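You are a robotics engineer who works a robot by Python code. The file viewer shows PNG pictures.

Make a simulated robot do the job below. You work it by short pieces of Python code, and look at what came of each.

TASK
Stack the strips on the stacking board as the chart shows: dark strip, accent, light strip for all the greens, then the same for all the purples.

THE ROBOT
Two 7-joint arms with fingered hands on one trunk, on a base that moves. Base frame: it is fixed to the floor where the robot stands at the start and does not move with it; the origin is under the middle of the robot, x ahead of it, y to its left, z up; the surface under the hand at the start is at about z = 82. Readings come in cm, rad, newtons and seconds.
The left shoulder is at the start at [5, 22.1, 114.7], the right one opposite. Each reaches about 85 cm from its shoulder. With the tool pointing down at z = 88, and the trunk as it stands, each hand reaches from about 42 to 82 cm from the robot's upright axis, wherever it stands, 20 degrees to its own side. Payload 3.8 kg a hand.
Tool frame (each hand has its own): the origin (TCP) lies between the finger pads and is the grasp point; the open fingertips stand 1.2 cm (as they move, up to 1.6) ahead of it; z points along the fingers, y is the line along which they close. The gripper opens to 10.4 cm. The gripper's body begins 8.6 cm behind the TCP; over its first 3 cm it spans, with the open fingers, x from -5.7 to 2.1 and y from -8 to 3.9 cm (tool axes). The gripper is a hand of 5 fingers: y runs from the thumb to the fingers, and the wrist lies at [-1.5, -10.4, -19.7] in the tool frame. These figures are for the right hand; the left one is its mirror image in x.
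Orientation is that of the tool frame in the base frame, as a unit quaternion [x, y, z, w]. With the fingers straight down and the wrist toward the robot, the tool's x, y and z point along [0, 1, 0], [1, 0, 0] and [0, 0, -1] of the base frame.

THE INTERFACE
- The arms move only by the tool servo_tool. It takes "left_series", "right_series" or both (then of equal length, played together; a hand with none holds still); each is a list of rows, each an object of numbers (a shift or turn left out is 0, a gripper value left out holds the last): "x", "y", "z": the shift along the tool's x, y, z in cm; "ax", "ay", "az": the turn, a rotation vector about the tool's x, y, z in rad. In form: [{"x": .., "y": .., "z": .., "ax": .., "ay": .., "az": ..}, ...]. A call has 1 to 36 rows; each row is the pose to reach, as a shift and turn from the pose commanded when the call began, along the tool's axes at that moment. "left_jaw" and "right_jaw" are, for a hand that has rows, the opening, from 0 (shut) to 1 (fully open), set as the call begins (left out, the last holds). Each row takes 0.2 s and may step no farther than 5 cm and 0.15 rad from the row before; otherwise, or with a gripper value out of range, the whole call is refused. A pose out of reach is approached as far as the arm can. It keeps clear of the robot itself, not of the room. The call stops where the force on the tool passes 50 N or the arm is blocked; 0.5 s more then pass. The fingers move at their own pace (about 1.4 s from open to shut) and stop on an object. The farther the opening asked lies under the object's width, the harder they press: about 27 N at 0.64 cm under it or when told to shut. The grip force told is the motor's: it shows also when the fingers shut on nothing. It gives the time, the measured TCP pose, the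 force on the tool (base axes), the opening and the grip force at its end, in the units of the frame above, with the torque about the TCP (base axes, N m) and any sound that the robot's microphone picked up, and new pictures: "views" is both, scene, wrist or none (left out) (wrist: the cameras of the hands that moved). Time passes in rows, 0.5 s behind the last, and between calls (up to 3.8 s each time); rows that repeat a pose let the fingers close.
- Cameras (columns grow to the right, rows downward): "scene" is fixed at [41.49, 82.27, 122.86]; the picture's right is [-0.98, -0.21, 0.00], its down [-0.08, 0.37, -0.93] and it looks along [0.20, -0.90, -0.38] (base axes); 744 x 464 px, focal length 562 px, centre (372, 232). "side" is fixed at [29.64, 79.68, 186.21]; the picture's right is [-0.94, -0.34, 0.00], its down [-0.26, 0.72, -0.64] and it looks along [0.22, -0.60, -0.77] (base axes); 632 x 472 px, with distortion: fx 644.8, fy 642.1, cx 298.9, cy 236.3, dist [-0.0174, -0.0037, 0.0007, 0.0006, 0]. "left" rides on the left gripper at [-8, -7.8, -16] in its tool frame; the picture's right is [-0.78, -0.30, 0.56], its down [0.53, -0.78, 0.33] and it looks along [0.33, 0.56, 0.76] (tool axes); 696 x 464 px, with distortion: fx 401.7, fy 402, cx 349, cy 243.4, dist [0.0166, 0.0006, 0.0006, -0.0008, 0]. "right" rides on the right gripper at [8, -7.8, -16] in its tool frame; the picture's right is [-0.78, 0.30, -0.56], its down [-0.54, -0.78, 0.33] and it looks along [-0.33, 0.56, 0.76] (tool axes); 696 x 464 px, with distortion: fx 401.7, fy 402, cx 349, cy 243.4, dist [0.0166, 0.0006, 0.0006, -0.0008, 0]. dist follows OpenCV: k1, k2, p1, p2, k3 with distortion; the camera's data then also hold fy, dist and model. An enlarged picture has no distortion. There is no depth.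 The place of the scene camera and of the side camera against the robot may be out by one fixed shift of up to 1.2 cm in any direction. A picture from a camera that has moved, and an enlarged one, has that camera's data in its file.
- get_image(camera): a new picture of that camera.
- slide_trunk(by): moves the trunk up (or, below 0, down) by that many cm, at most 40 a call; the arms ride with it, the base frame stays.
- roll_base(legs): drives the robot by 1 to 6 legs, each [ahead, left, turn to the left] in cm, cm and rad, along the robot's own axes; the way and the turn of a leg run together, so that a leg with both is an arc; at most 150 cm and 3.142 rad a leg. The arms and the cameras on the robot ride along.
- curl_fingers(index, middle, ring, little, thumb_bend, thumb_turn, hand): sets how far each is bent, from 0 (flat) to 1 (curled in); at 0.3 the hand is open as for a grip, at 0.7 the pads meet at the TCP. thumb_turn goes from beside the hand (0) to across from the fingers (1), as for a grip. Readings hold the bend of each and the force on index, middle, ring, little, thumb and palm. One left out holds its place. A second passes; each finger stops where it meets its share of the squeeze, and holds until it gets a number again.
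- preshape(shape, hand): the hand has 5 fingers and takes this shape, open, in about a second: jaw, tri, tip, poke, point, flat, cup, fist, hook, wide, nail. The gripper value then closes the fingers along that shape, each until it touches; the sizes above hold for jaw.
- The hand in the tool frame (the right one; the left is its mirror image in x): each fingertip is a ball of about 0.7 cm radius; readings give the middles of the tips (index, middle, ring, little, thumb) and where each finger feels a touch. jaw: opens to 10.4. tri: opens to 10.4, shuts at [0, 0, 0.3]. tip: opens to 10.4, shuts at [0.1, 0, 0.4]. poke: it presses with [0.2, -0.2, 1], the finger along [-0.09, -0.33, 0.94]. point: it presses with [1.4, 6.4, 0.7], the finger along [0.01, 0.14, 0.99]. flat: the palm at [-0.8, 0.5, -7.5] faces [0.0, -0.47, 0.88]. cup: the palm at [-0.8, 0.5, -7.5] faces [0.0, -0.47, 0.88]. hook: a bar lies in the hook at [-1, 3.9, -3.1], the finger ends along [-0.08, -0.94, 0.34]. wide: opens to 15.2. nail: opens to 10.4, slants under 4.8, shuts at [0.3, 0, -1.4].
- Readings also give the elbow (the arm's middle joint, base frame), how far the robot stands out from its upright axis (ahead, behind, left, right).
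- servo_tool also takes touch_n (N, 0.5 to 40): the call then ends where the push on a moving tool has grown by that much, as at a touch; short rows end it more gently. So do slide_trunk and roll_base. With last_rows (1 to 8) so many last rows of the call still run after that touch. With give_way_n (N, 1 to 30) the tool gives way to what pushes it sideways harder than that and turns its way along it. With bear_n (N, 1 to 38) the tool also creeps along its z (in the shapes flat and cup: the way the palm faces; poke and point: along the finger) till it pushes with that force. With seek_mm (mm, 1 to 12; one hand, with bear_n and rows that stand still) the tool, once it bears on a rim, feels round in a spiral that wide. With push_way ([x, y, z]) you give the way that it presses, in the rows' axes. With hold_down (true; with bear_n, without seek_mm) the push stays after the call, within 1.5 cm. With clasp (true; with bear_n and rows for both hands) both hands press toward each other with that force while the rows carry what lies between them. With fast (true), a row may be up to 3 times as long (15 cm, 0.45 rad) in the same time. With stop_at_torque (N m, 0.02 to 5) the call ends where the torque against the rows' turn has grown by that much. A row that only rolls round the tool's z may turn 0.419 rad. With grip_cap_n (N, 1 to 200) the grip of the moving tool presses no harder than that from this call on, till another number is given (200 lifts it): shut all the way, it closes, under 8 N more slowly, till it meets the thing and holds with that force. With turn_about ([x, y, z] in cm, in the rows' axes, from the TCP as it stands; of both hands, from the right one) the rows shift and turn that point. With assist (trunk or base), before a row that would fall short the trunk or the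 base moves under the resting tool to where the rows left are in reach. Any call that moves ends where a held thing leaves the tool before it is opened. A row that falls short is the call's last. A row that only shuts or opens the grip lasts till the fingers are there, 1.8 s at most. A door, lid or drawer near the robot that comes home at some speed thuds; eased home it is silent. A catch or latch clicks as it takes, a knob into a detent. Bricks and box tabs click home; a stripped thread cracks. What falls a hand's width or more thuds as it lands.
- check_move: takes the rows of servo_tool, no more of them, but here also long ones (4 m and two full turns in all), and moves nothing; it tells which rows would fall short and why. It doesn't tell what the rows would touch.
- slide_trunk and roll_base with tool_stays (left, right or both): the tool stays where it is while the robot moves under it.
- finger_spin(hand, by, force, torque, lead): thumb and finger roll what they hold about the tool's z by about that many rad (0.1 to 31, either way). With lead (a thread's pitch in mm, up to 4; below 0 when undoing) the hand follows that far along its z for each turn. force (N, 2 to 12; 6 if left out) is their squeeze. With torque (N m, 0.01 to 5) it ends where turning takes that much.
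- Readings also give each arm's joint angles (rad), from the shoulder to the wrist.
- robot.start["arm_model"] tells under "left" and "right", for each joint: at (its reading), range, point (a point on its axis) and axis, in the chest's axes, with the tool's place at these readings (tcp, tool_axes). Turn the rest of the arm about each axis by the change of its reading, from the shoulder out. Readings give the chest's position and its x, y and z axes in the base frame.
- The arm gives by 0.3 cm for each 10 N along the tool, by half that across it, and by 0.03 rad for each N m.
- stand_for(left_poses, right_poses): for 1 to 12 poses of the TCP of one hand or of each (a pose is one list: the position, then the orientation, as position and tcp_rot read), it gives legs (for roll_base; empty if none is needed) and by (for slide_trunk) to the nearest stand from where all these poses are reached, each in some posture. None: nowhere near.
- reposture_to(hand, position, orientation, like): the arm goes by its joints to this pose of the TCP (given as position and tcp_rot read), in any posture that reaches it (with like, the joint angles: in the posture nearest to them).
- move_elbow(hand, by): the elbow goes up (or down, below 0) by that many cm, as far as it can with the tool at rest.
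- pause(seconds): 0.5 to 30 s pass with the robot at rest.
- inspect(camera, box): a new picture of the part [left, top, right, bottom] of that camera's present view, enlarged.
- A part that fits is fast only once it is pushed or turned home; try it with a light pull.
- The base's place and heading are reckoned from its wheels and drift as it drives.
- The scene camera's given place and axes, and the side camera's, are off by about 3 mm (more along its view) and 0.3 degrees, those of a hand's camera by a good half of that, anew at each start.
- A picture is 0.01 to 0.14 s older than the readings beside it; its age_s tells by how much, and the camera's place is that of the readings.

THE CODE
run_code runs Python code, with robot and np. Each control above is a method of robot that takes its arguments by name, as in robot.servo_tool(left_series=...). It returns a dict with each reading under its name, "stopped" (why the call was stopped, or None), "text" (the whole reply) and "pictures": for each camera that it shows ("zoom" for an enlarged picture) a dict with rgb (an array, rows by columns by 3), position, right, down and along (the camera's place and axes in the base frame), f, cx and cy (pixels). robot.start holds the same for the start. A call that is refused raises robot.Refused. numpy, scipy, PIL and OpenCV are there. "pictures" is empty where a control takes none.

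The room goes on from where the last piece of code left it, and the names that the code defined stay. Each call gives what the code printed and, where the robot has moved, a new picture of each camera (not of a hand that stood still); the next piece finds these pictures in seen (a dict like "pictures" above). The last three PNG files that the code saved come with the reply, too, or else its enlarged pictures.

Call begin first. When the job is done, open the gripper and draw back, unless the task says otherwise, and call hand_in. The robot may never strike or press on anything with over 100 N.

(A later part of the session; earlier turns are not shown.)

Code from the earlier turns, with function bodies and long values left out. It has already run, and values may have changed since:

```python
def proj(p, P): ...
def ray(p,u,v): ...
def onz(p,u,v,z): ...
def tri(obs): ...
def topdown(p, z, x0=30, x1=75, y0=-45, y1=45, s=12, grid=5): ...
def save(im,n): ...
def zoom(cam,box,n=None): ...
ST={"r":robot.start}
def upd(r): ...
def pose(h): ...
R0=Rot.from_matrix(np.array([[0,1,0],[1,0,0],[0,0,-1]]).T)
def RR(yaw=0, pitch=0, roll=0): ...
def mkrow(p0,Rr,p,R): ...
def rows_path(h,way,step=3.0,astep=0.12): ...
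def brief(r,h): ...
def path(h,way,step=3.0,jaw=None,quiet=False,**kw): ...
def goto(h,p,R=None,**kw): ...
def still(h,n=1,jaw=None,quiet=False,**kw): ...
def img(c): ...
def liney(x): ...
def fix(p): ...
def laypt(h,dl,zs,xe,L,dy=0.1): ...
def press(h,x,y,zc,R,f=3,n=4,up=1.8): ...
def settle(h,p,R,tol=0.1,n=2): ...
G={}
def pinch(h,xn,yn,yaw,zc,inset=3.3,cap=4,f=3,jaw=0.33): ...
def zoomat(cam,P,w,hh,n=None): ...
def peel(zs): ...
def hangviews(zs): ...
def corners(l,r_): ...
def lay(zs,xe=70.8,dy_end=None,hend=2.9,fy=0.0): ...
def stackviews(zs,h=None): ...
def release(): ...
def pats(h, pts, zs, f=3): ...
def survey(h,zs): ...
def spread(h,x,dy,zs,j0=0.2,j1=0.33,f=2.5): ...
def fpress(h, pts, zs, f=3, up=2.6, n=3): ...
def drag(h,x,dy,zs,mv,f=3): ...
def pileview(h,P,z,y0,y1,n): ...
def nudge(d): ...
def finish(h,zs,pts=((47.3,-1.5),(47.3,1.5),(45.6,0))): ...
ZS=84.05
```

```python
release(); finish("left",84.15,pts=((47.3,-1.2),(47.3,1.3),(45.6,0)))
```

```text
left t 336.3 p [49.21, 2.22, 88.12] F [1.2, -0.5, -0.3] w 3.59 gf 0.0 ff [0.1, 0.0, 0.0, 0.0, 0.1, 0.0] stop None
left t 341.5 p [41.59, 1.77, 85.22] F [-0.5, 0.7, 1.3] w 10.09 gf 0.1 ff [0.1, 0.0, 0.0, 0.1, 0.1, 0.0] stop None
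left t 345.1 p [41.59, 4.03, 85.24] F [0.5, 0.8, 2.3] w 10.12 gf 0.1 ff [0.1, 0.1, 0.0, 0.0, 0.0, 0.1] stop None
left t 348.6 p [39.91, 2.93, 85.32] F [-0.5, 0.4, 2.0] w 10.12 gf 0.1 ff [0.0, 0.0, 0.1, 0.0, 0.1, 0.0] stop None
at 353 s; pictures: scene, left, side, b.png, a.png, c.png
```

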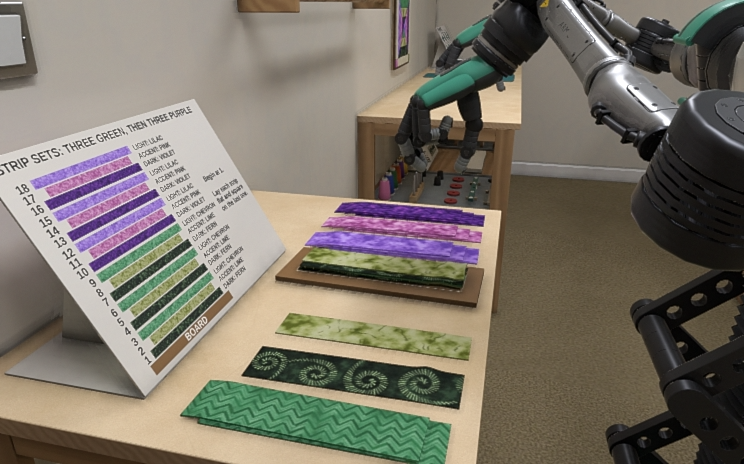

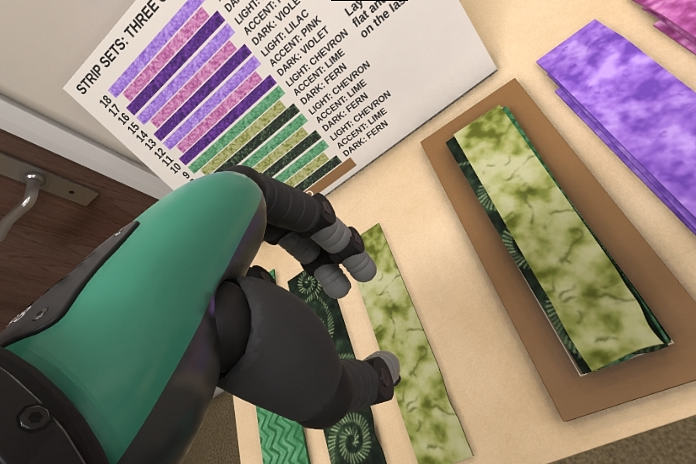

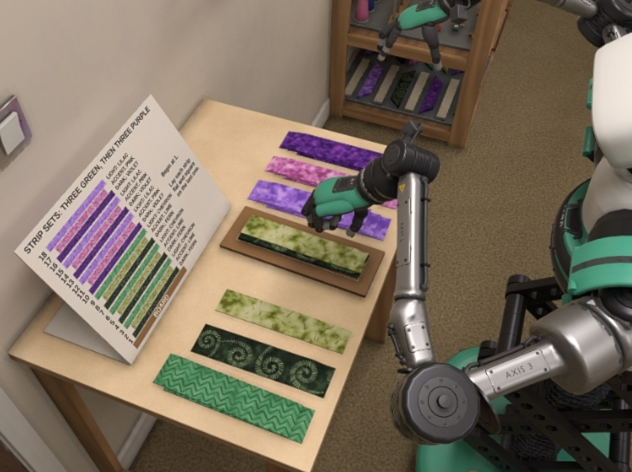

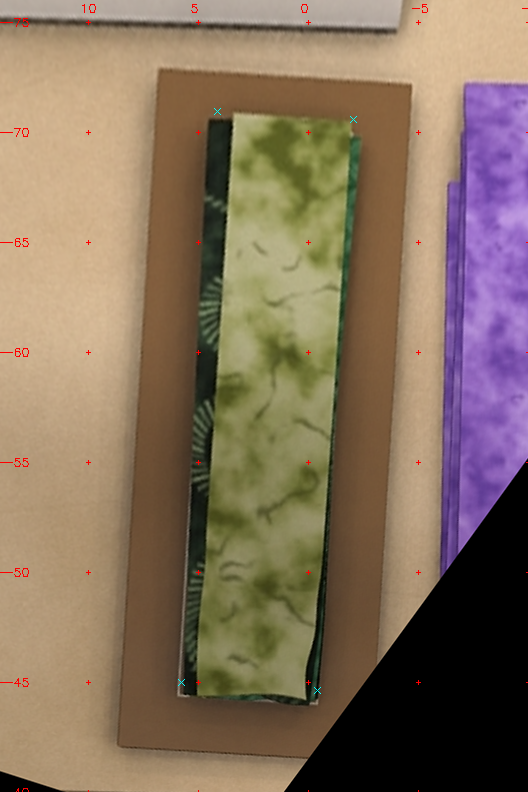

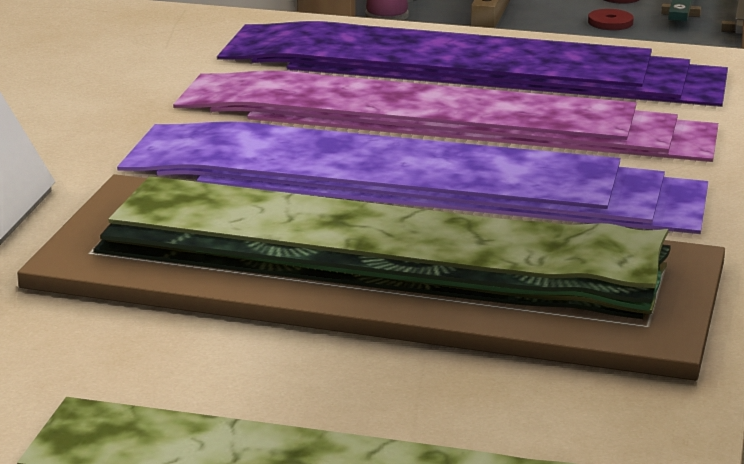

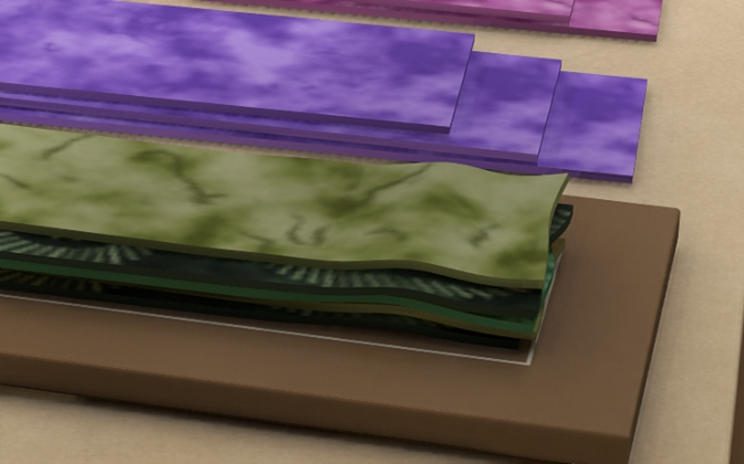

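```python
print(ST["r"]["left_joint angles"],ST["r"]["left_elbow"])
goto("left",(49,32,98),R0,quiet=True)
pinch("left",46.15,37.3,-2.3,83.63,inset=3.3,cap=3)
zoomat("scene",(53,36.7,86),240,150,"a.png")
```

```text
[1.536, 0.841, -1.096, 2.143, 1.038, -1.691, 1.138] [26.31, 41.83, 112.98]
left t 359.6 p [49.34, 37.04, 83.52] F [0.4, 0.2, 3.3] w 3.45 gf 0.0 ff [0.1, 0.1, 0.1, 0.0, 0.0, 0.0] stop None
left t 361.9 p [49.39, 37.01, 83.65] F [0.0, -0.6, 2.8] w 0.0 gf 2.7 ff [0.1, 0.0, 0.1, 0.0, 0.0, 0.1] stop None
inset 3.25 dy -0.16 [[-0.83, 0.05, 0.41], [0.94, 0.37, 0.52], [2.5, -0.65, -6.01], [3.56, -0.72, -6.65], [0.07, -1.2, 0.39]]
left t 363.7 p [49.97, 37.05, 87.48] F [1.1, 0.2, 0.2] w 0.0 gf 3.3 ff [0.0, 0.0, 0.0, 0.0, 0.0, 0.0] stop None
at 364 s; pictures: scene, left, side, a.png
```

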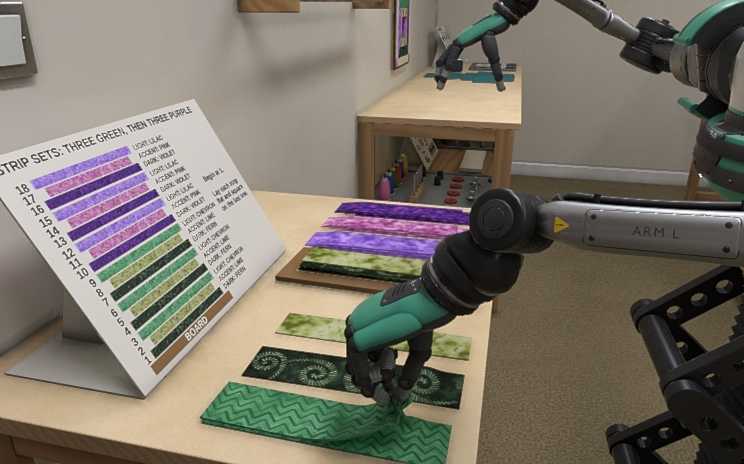

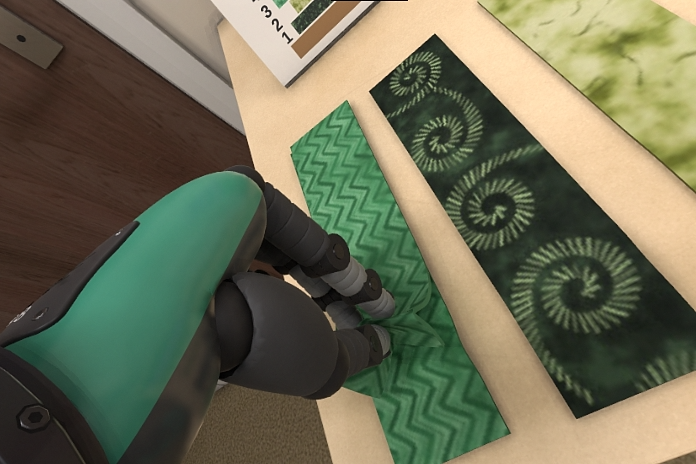

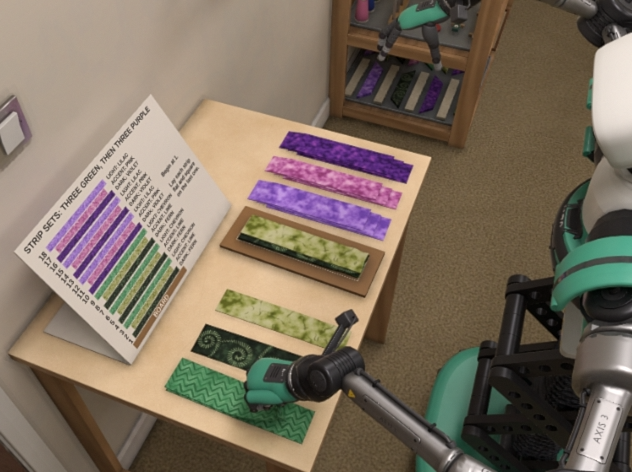

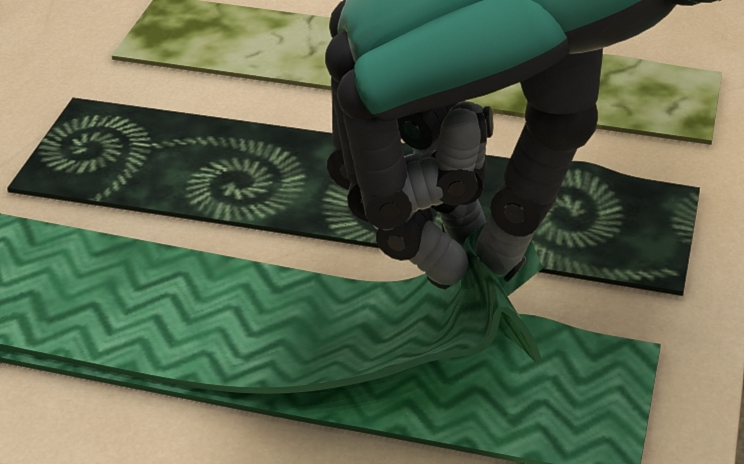

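```python
ZS=84.3
peel(ZS); upd(robot.pause(seconds=3)); Z=hangviews(ZS)
```

```text
left t 376.3 p [70.05, 0.91, 110.4] F [0.0, 0.7, -0.9] w 0.0 gf 2.6 ff [0.0, 0.0, 0.0, 0.0, 0.0, 0.0] stop None
at 379 s; pictures: scene, left, side, a.png, b.png, c.png
```

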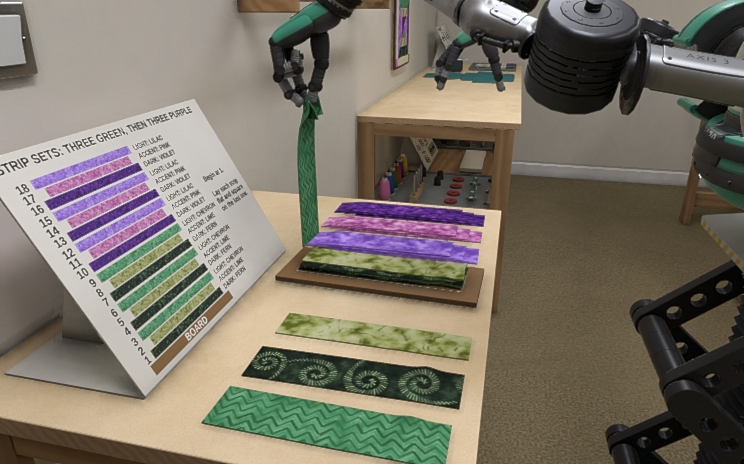

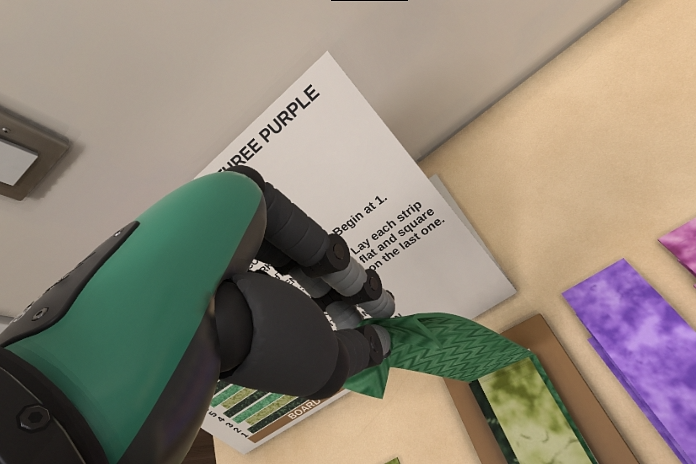

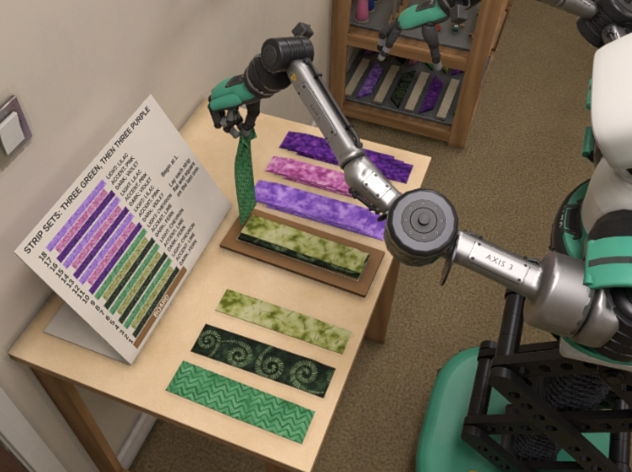

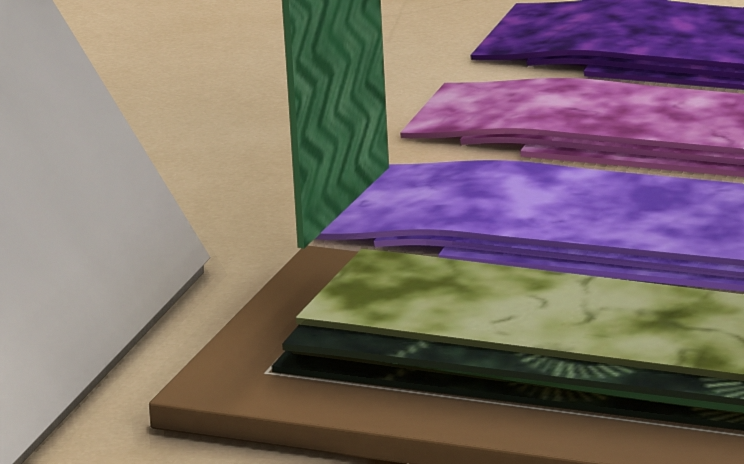

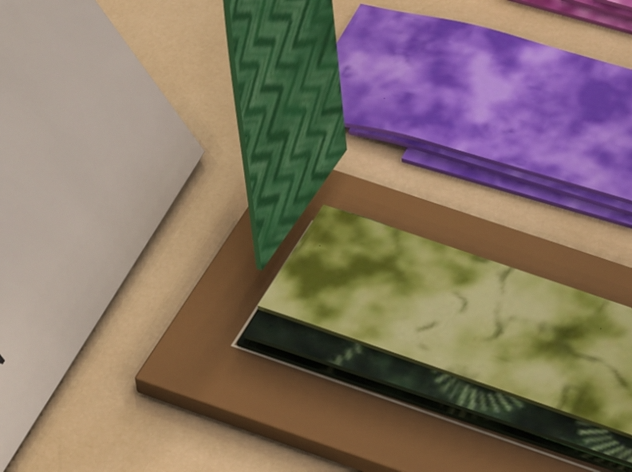

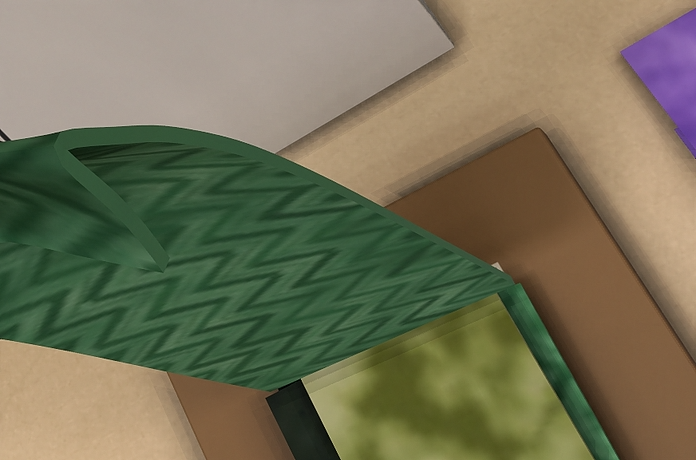

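```python
corners([(304,248),(262,271),(270,391)],[(389,166),(347,150),(517,285)])
lay(ZS+0.05,xe=70.7,fy=0.1,hend=3.2,dy_end=G["dy"]); stackviews(ZS)
```

```text
[70.2   3.57 86.84] [array([4.2, 0.1]), array([-2.1,  0.3]), array([-1.3, -1.9])]
[69.53 -2.76 86.97] [array([4.5, 0.6]), array([-1.7, -0.2]), array([-2.8, -2.7])]
mid-tcp [ -0.36  -0.53 -23.39] yaw -6.0 width 6.37
left t 390.3 p [50.61, 2.04, 88.3] F [0.2, -0.2, -0.1] w 0.0 gf 3.2 ff [0.0, 0.0, 0.0, 0.1, 0.0, 0.1] stop None
at 390 s; pictures: scene, left, side, a.png, b.png
```

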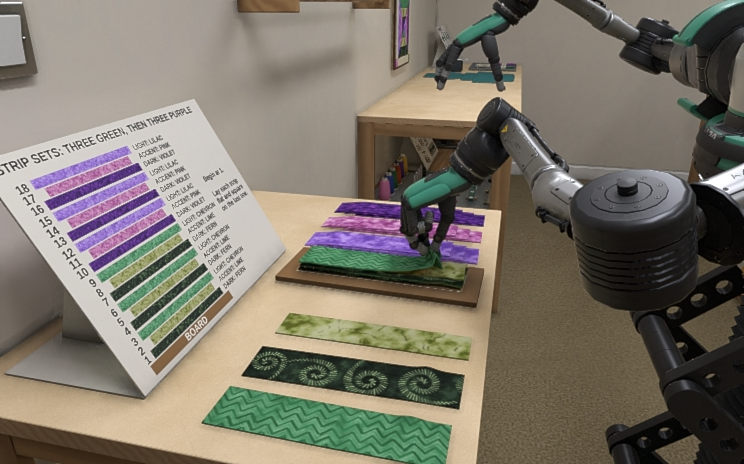

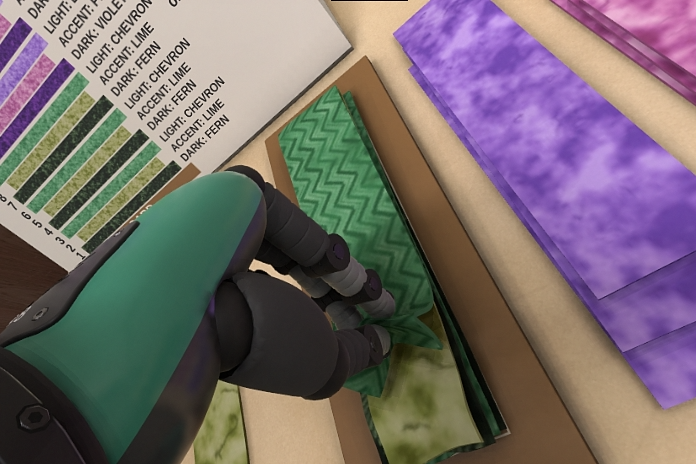

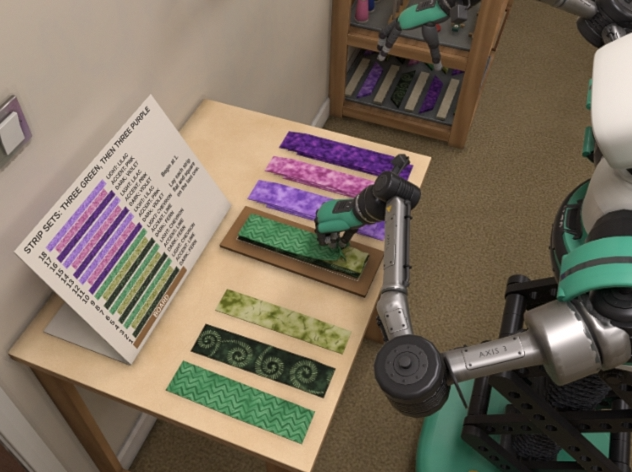

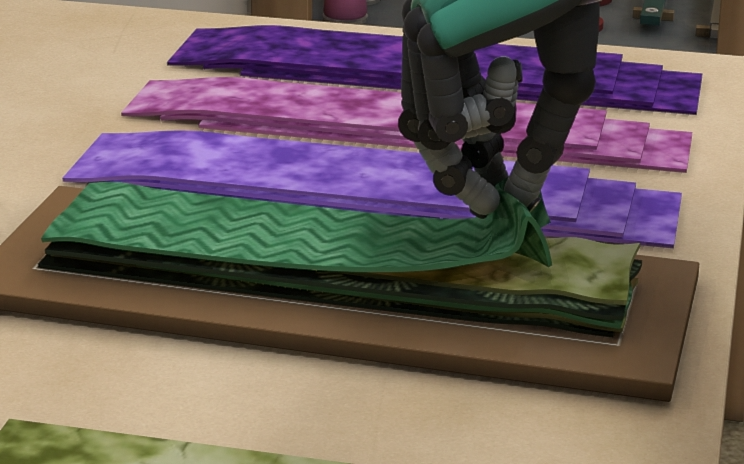

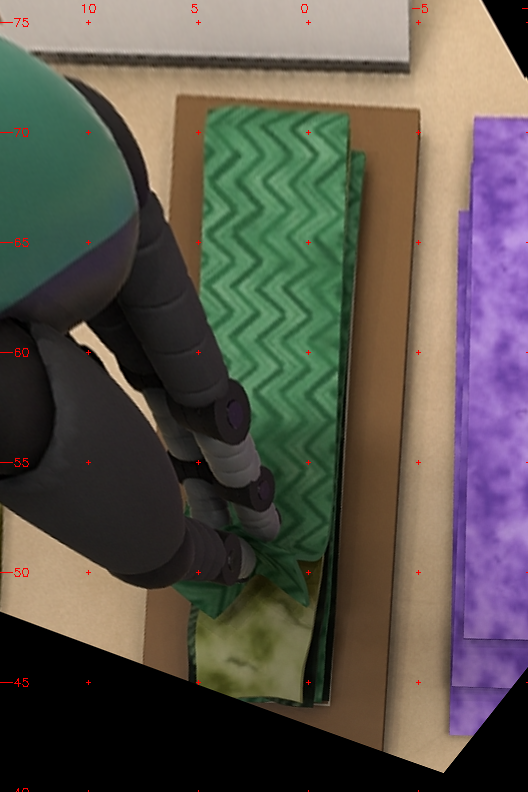

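```python
nudge((-0.4,0.1,-0.1)); release()
zoomat("scene",(48.5,2.5,84.6),110,70,"c.png")
```

```text
left t 391.1 p [49.91, 2.02, 88.33] F [0.5, 0.0, -0.1] w 0.0 gf 3.2 ff [0.0, 0.0, 0.0, 0.0, 0.0, 0.0] stop None
left t 393.1 p [49.93, 2.0, 88.31] F [0.9, 0.2, -0.1] w 3.46 gf 0.1 ff [0.0, 0.0, 0.1, 0.0, 0.1, 0.0] stop None
at 394 s; pictures: scene, left, side, c.png
```

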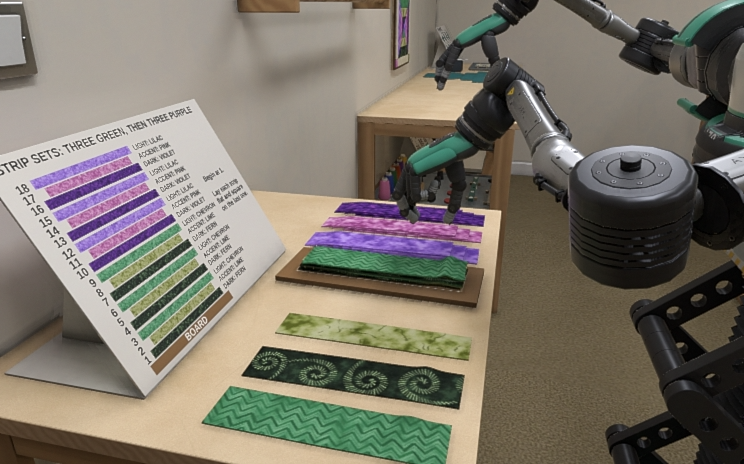

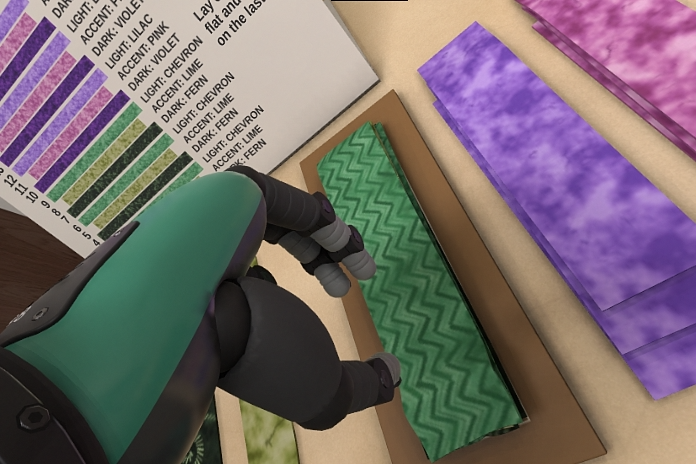

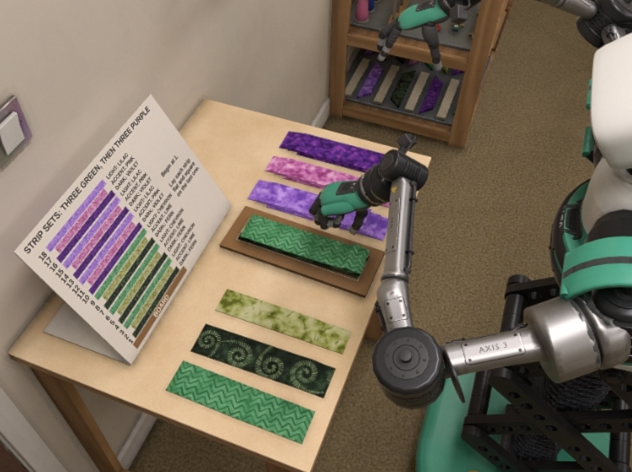

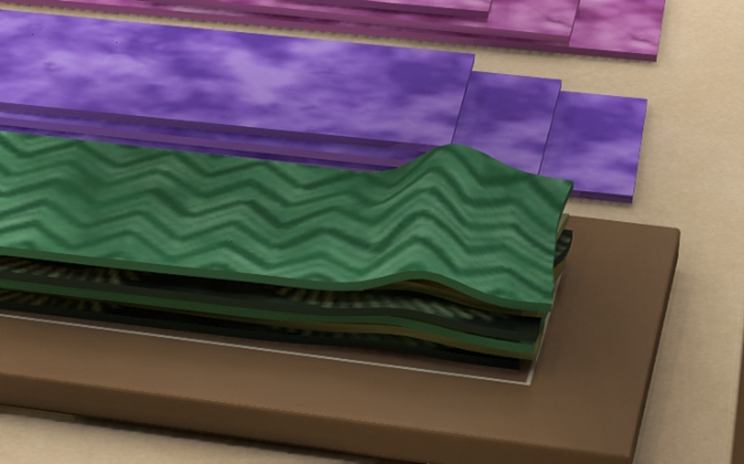

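```python
finish("left",84.4,pts=((47.2,-1.5),(47.2,1.5)))
zc=pileview("left",(46,31,103),82.27,12,44,"c.png")
```

```text
left t 398.0 p [41.29, 1.51, 85.57] F [-0.8, 0.6, 1.5] w 10.04 gf 0.1 ff [0.0, 0.0, 0.0, 0.0, 0.0, 0.0] stop None
left t 402.0 p [41.45, 4.44, 85.34] F [-0.1, 0.0, 1.6] w 10.09 gf 0.0 ff [0.1, 0.0, 0.1, 0.0, 0.0, 0.1] stop None
at 408 s; pictures: scene, left, side, b.png, a.png, c.png
```

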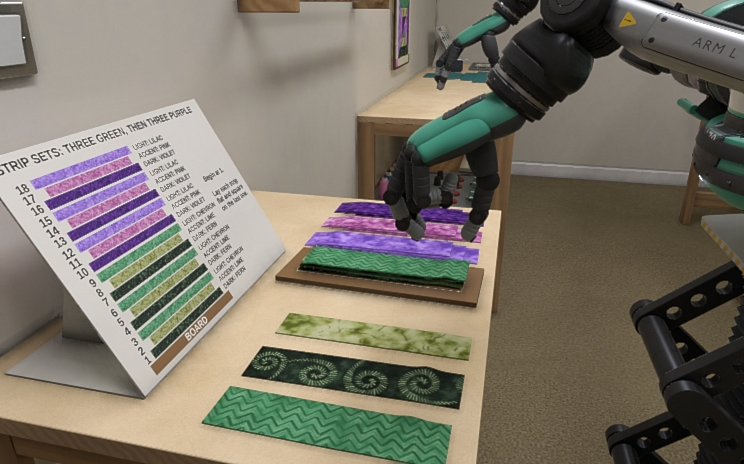

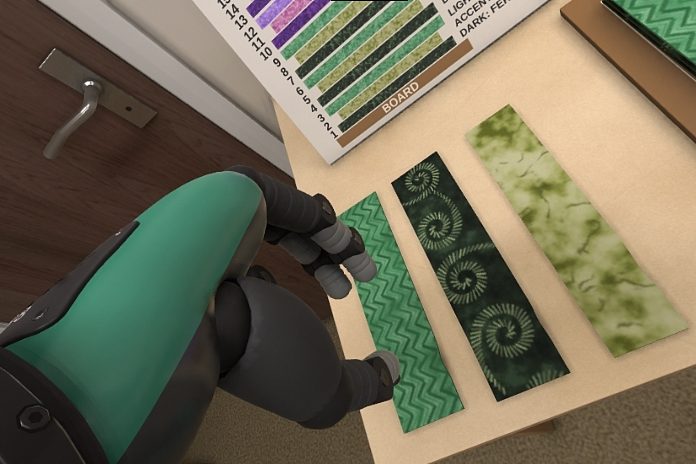

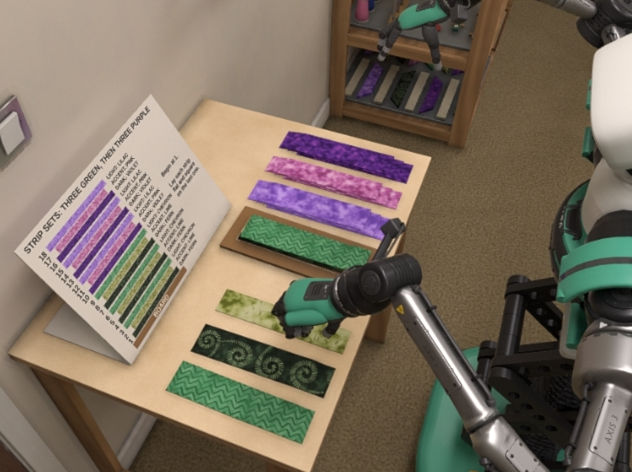

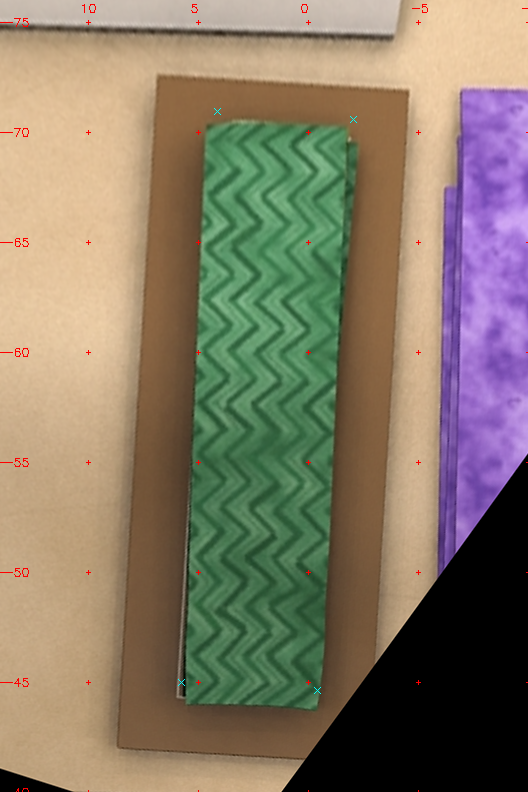

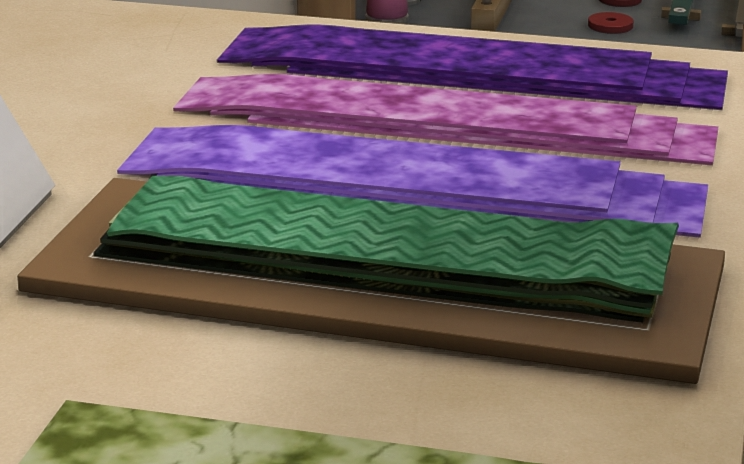

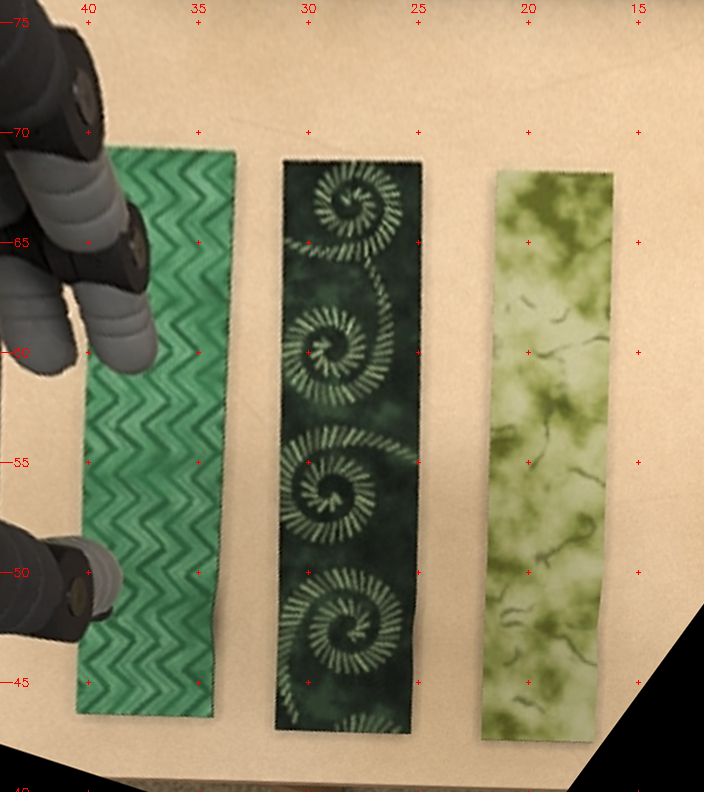

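```python
pinch("left",42.75,28.35,-0.9,83.4,inset=3.3,cap=3)
zoomat("scene",(50,28,86),220,140,"a.png")
```

```text
left t 413.8 p [46.05, 28.04, 83.42] F [-0.3, 0.3, 3.0] w 3.38 gf 0.0 ff [0.0, 0.0, 0.0, 0.0, 0.1, 0.0] stop None
left t 416.1 p [45.96, 28.16, 83.59] F [-1.0, -1.3, 1.9] w 0.02 gf 3.3 ff [0.0, 0.0, 0.0, 0.0, 0.1, 0.1] stop None
inset 3.21 dy -0.14 [[-1.02, 0.15, 0.39], [0.81, 0.51, 0.5], [2.53, -0.73, -6.07], [3.64, -0.69, -6.57], [-0.05, -1.09, 0.52]]
left t 417.9 p [46.46, 28.22, 87.32] F [-0.6, 0.7, -0.1] w 0.02 gf 3.3 ff [0.1, 0.0, 0.0, 0.0, 0.1, 0.1] stop None
at 418 s; pictures: scene, left, side, a.png
```

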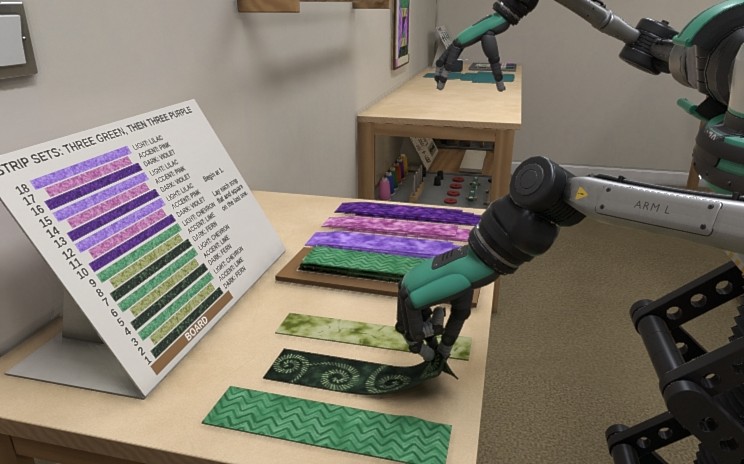

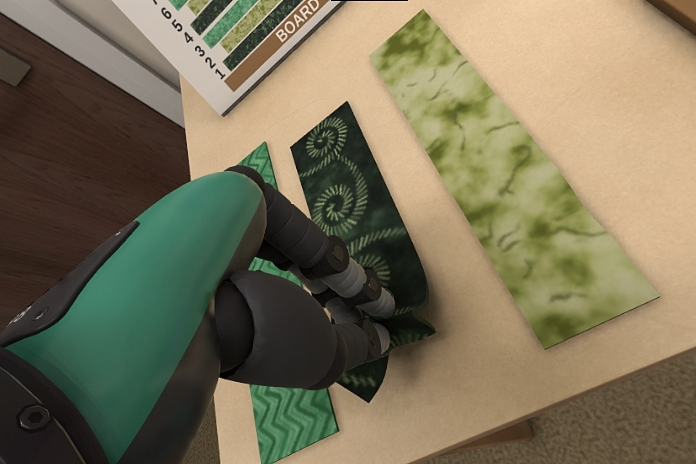

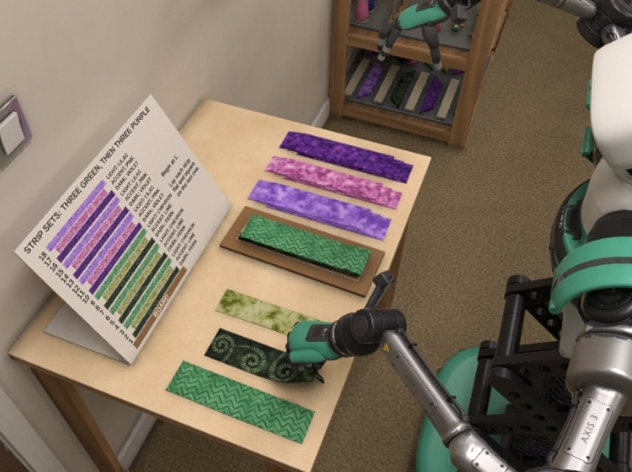

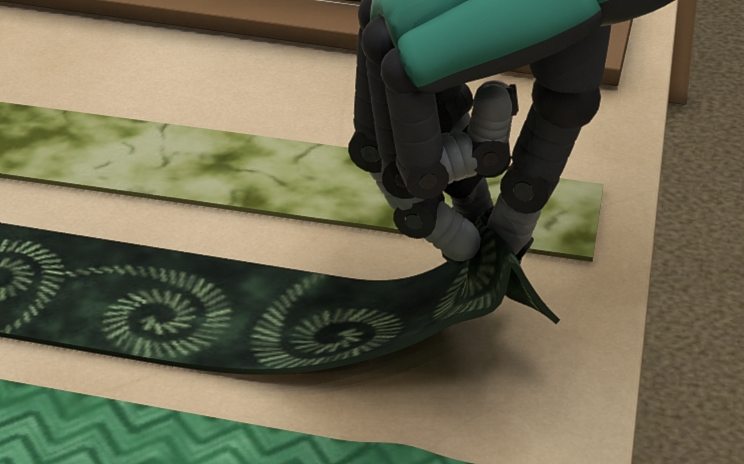

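```python
ZS=84.55
peel(ZS); upd(robot.pause(seconds=3)); Z=hangviews(ZS)
```

```text
left t 429.3 p [70.26, 1.13, 110.57] F [0.5, -1.0, 0.1] w 0.02 gf 3.3 ff [0.1, 0.0, 0.0, 0.1, 0.0, 0.0] stop None
at 433 s; pictures: scene, left, side, a.png, b.png, c.png
```

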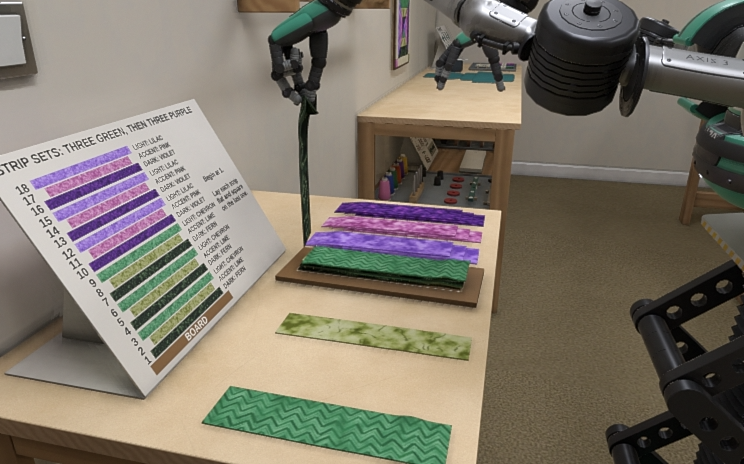

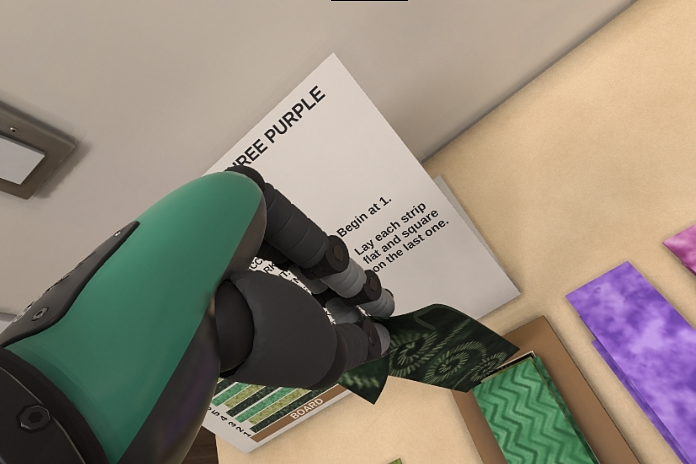

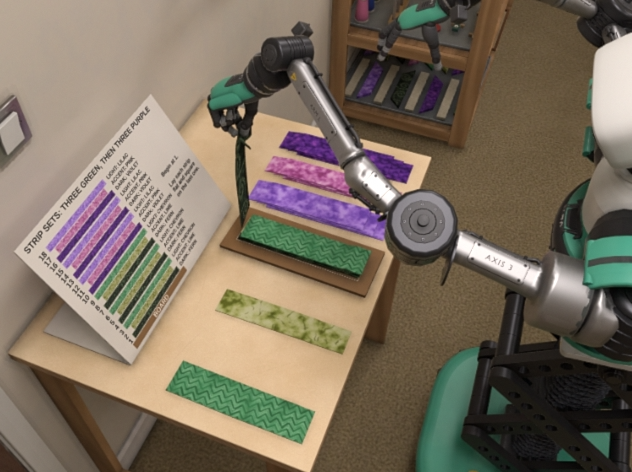

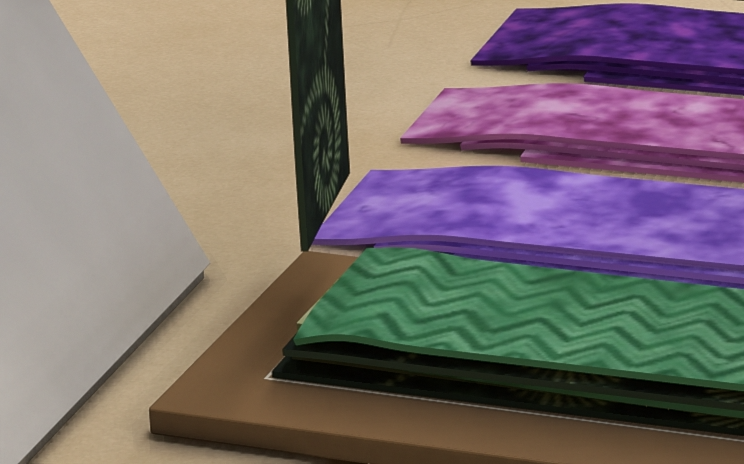

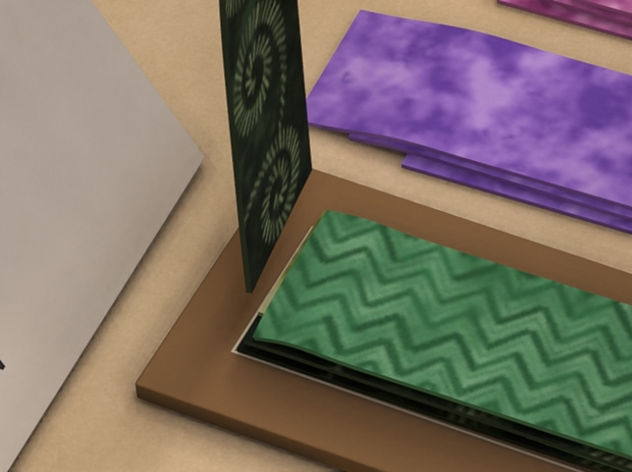

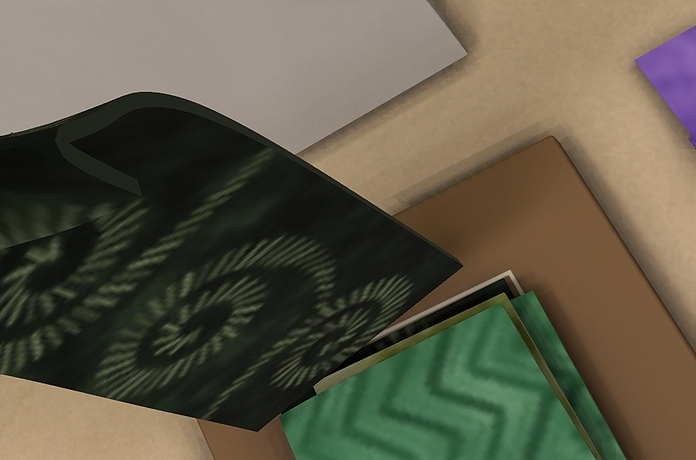

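```python
corners([(307,252),(251,294),(258,431)],[(350,172),(312,169),(463,266)])
lay(ZS+0.1,xe=70.7,fy=0.0,hend=3.2,dy_end=G["dy"]+0.1); stackviews(ZS)
```

```text
[69.93  4.57 87.24] [array([-1.8,  3. ]), array([ 3.9, -2.5]), array([-3.8, -1.1])]
[70.62 -1.74 87.16] [array([0.2, 3.3]), array([-5.2, -5.4]), array([5. , 8.9])]
mid-tcp [  0.01   0.29 -23.37] yaw 6.2 width 6.35
left t 444.8 p [50.26, 2.2, 88.63] F [0.2, -0.3, 0.0] w 0.02 gf 3.3 ff [0.0, 0.0, 0.0, 0.1, 0.0, 0.0] stop None
at 445 s; pictures: scene, left, side, a.png, b.png
```

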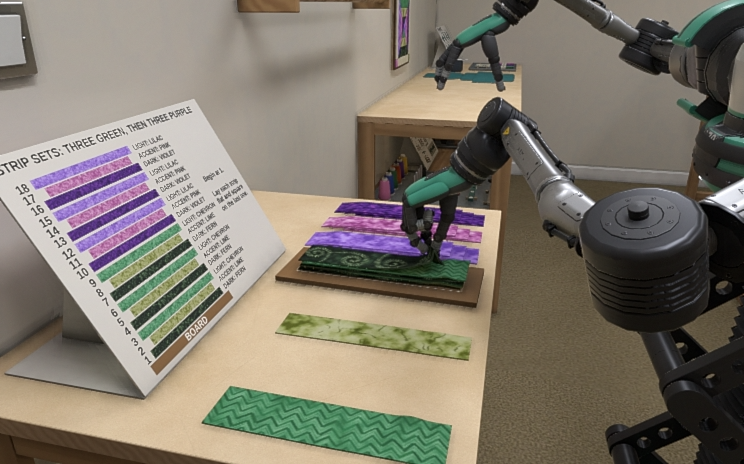

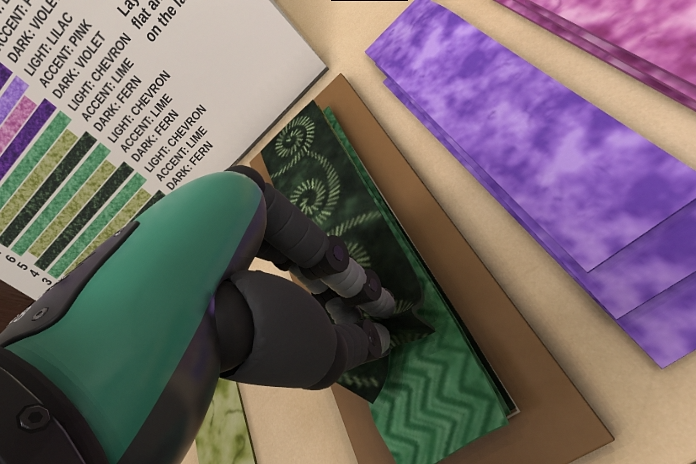

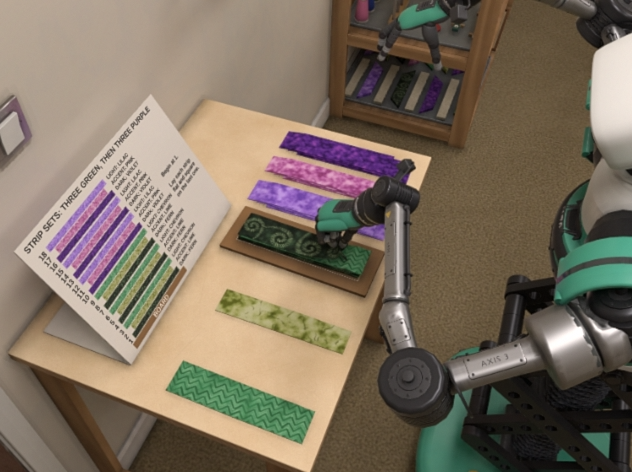

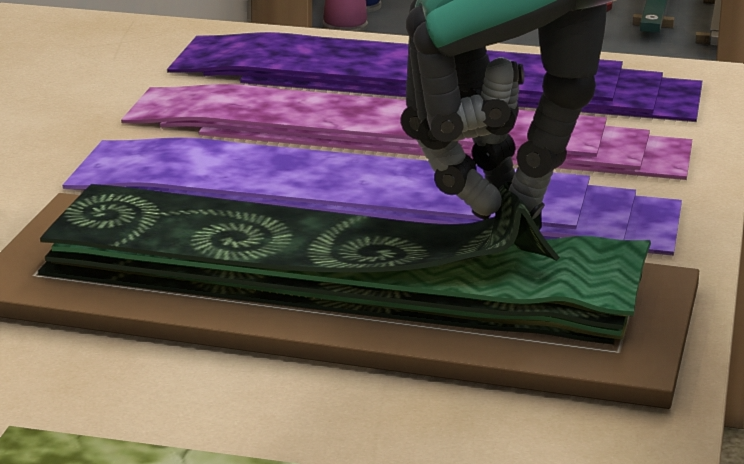

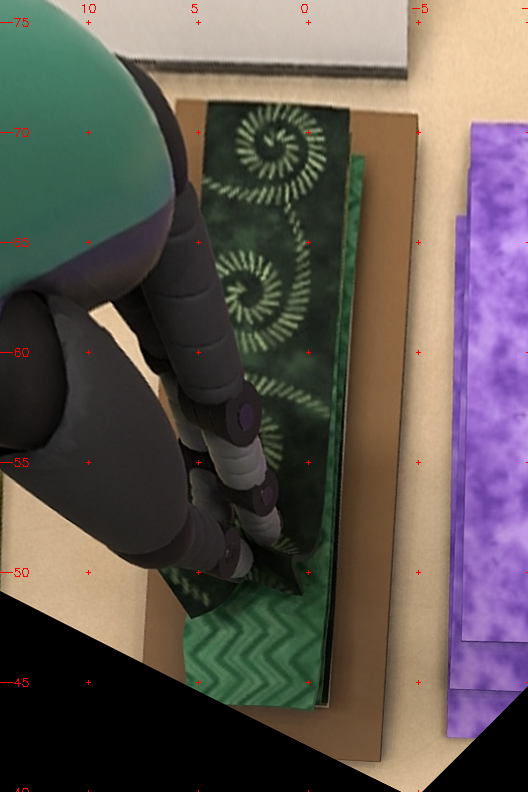

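```python
nudge((-0.35,-0.1,-0.15)); release()
zoomat("scene",(48.5,2.5,84.8),110,70,"d.png")
finish("left",84.62,pts=((47.3,-1.5),(47.3,1.5),(45.7,0)))
```

```text
left t 445.5 p [49.95, 2.26, 88.35] F [-0.1, -0.8, 0.1] w 0.02 gf 3.0 ff [0.0, 0.0, 0.1, 0.0, 0.0, 0.0] stop None
left t 447.5 p [49.97, 2.27, 88.36] F [0.7, 0.6, 1.2] w 3.45 gf 0.1 ff [0.0, 0.0, 0.0, 0.0, 0.0, 0.1] stop None
left t 452.7 p [41.73, 1.56, 85.97] F [0.9, -0.5, 2.8] w 10.3 gf 0.0 ff [0.0, 0.0, 0.0, 0.0, 0.0, 0.1] stop None
left t 456.4 p [41.41, 4.28, 85.71] F [1.2, -1.2, 2.4] w 10.3 gf 0.1 ff [0.1, 0.0, 0.0, 0.0, 0.0, 0.1] stop None
left t 460.6 p [39.86, 2.88, 85.76] F [-0.2, -1.3, 2.2] w 10.3 gf 0.0 ff [0.1, 0.0, 0.0, 0.1, 0.0, 0.0] stop None
at 465 s; pictures: scene, left, side, b.png, a.png, c.png
```

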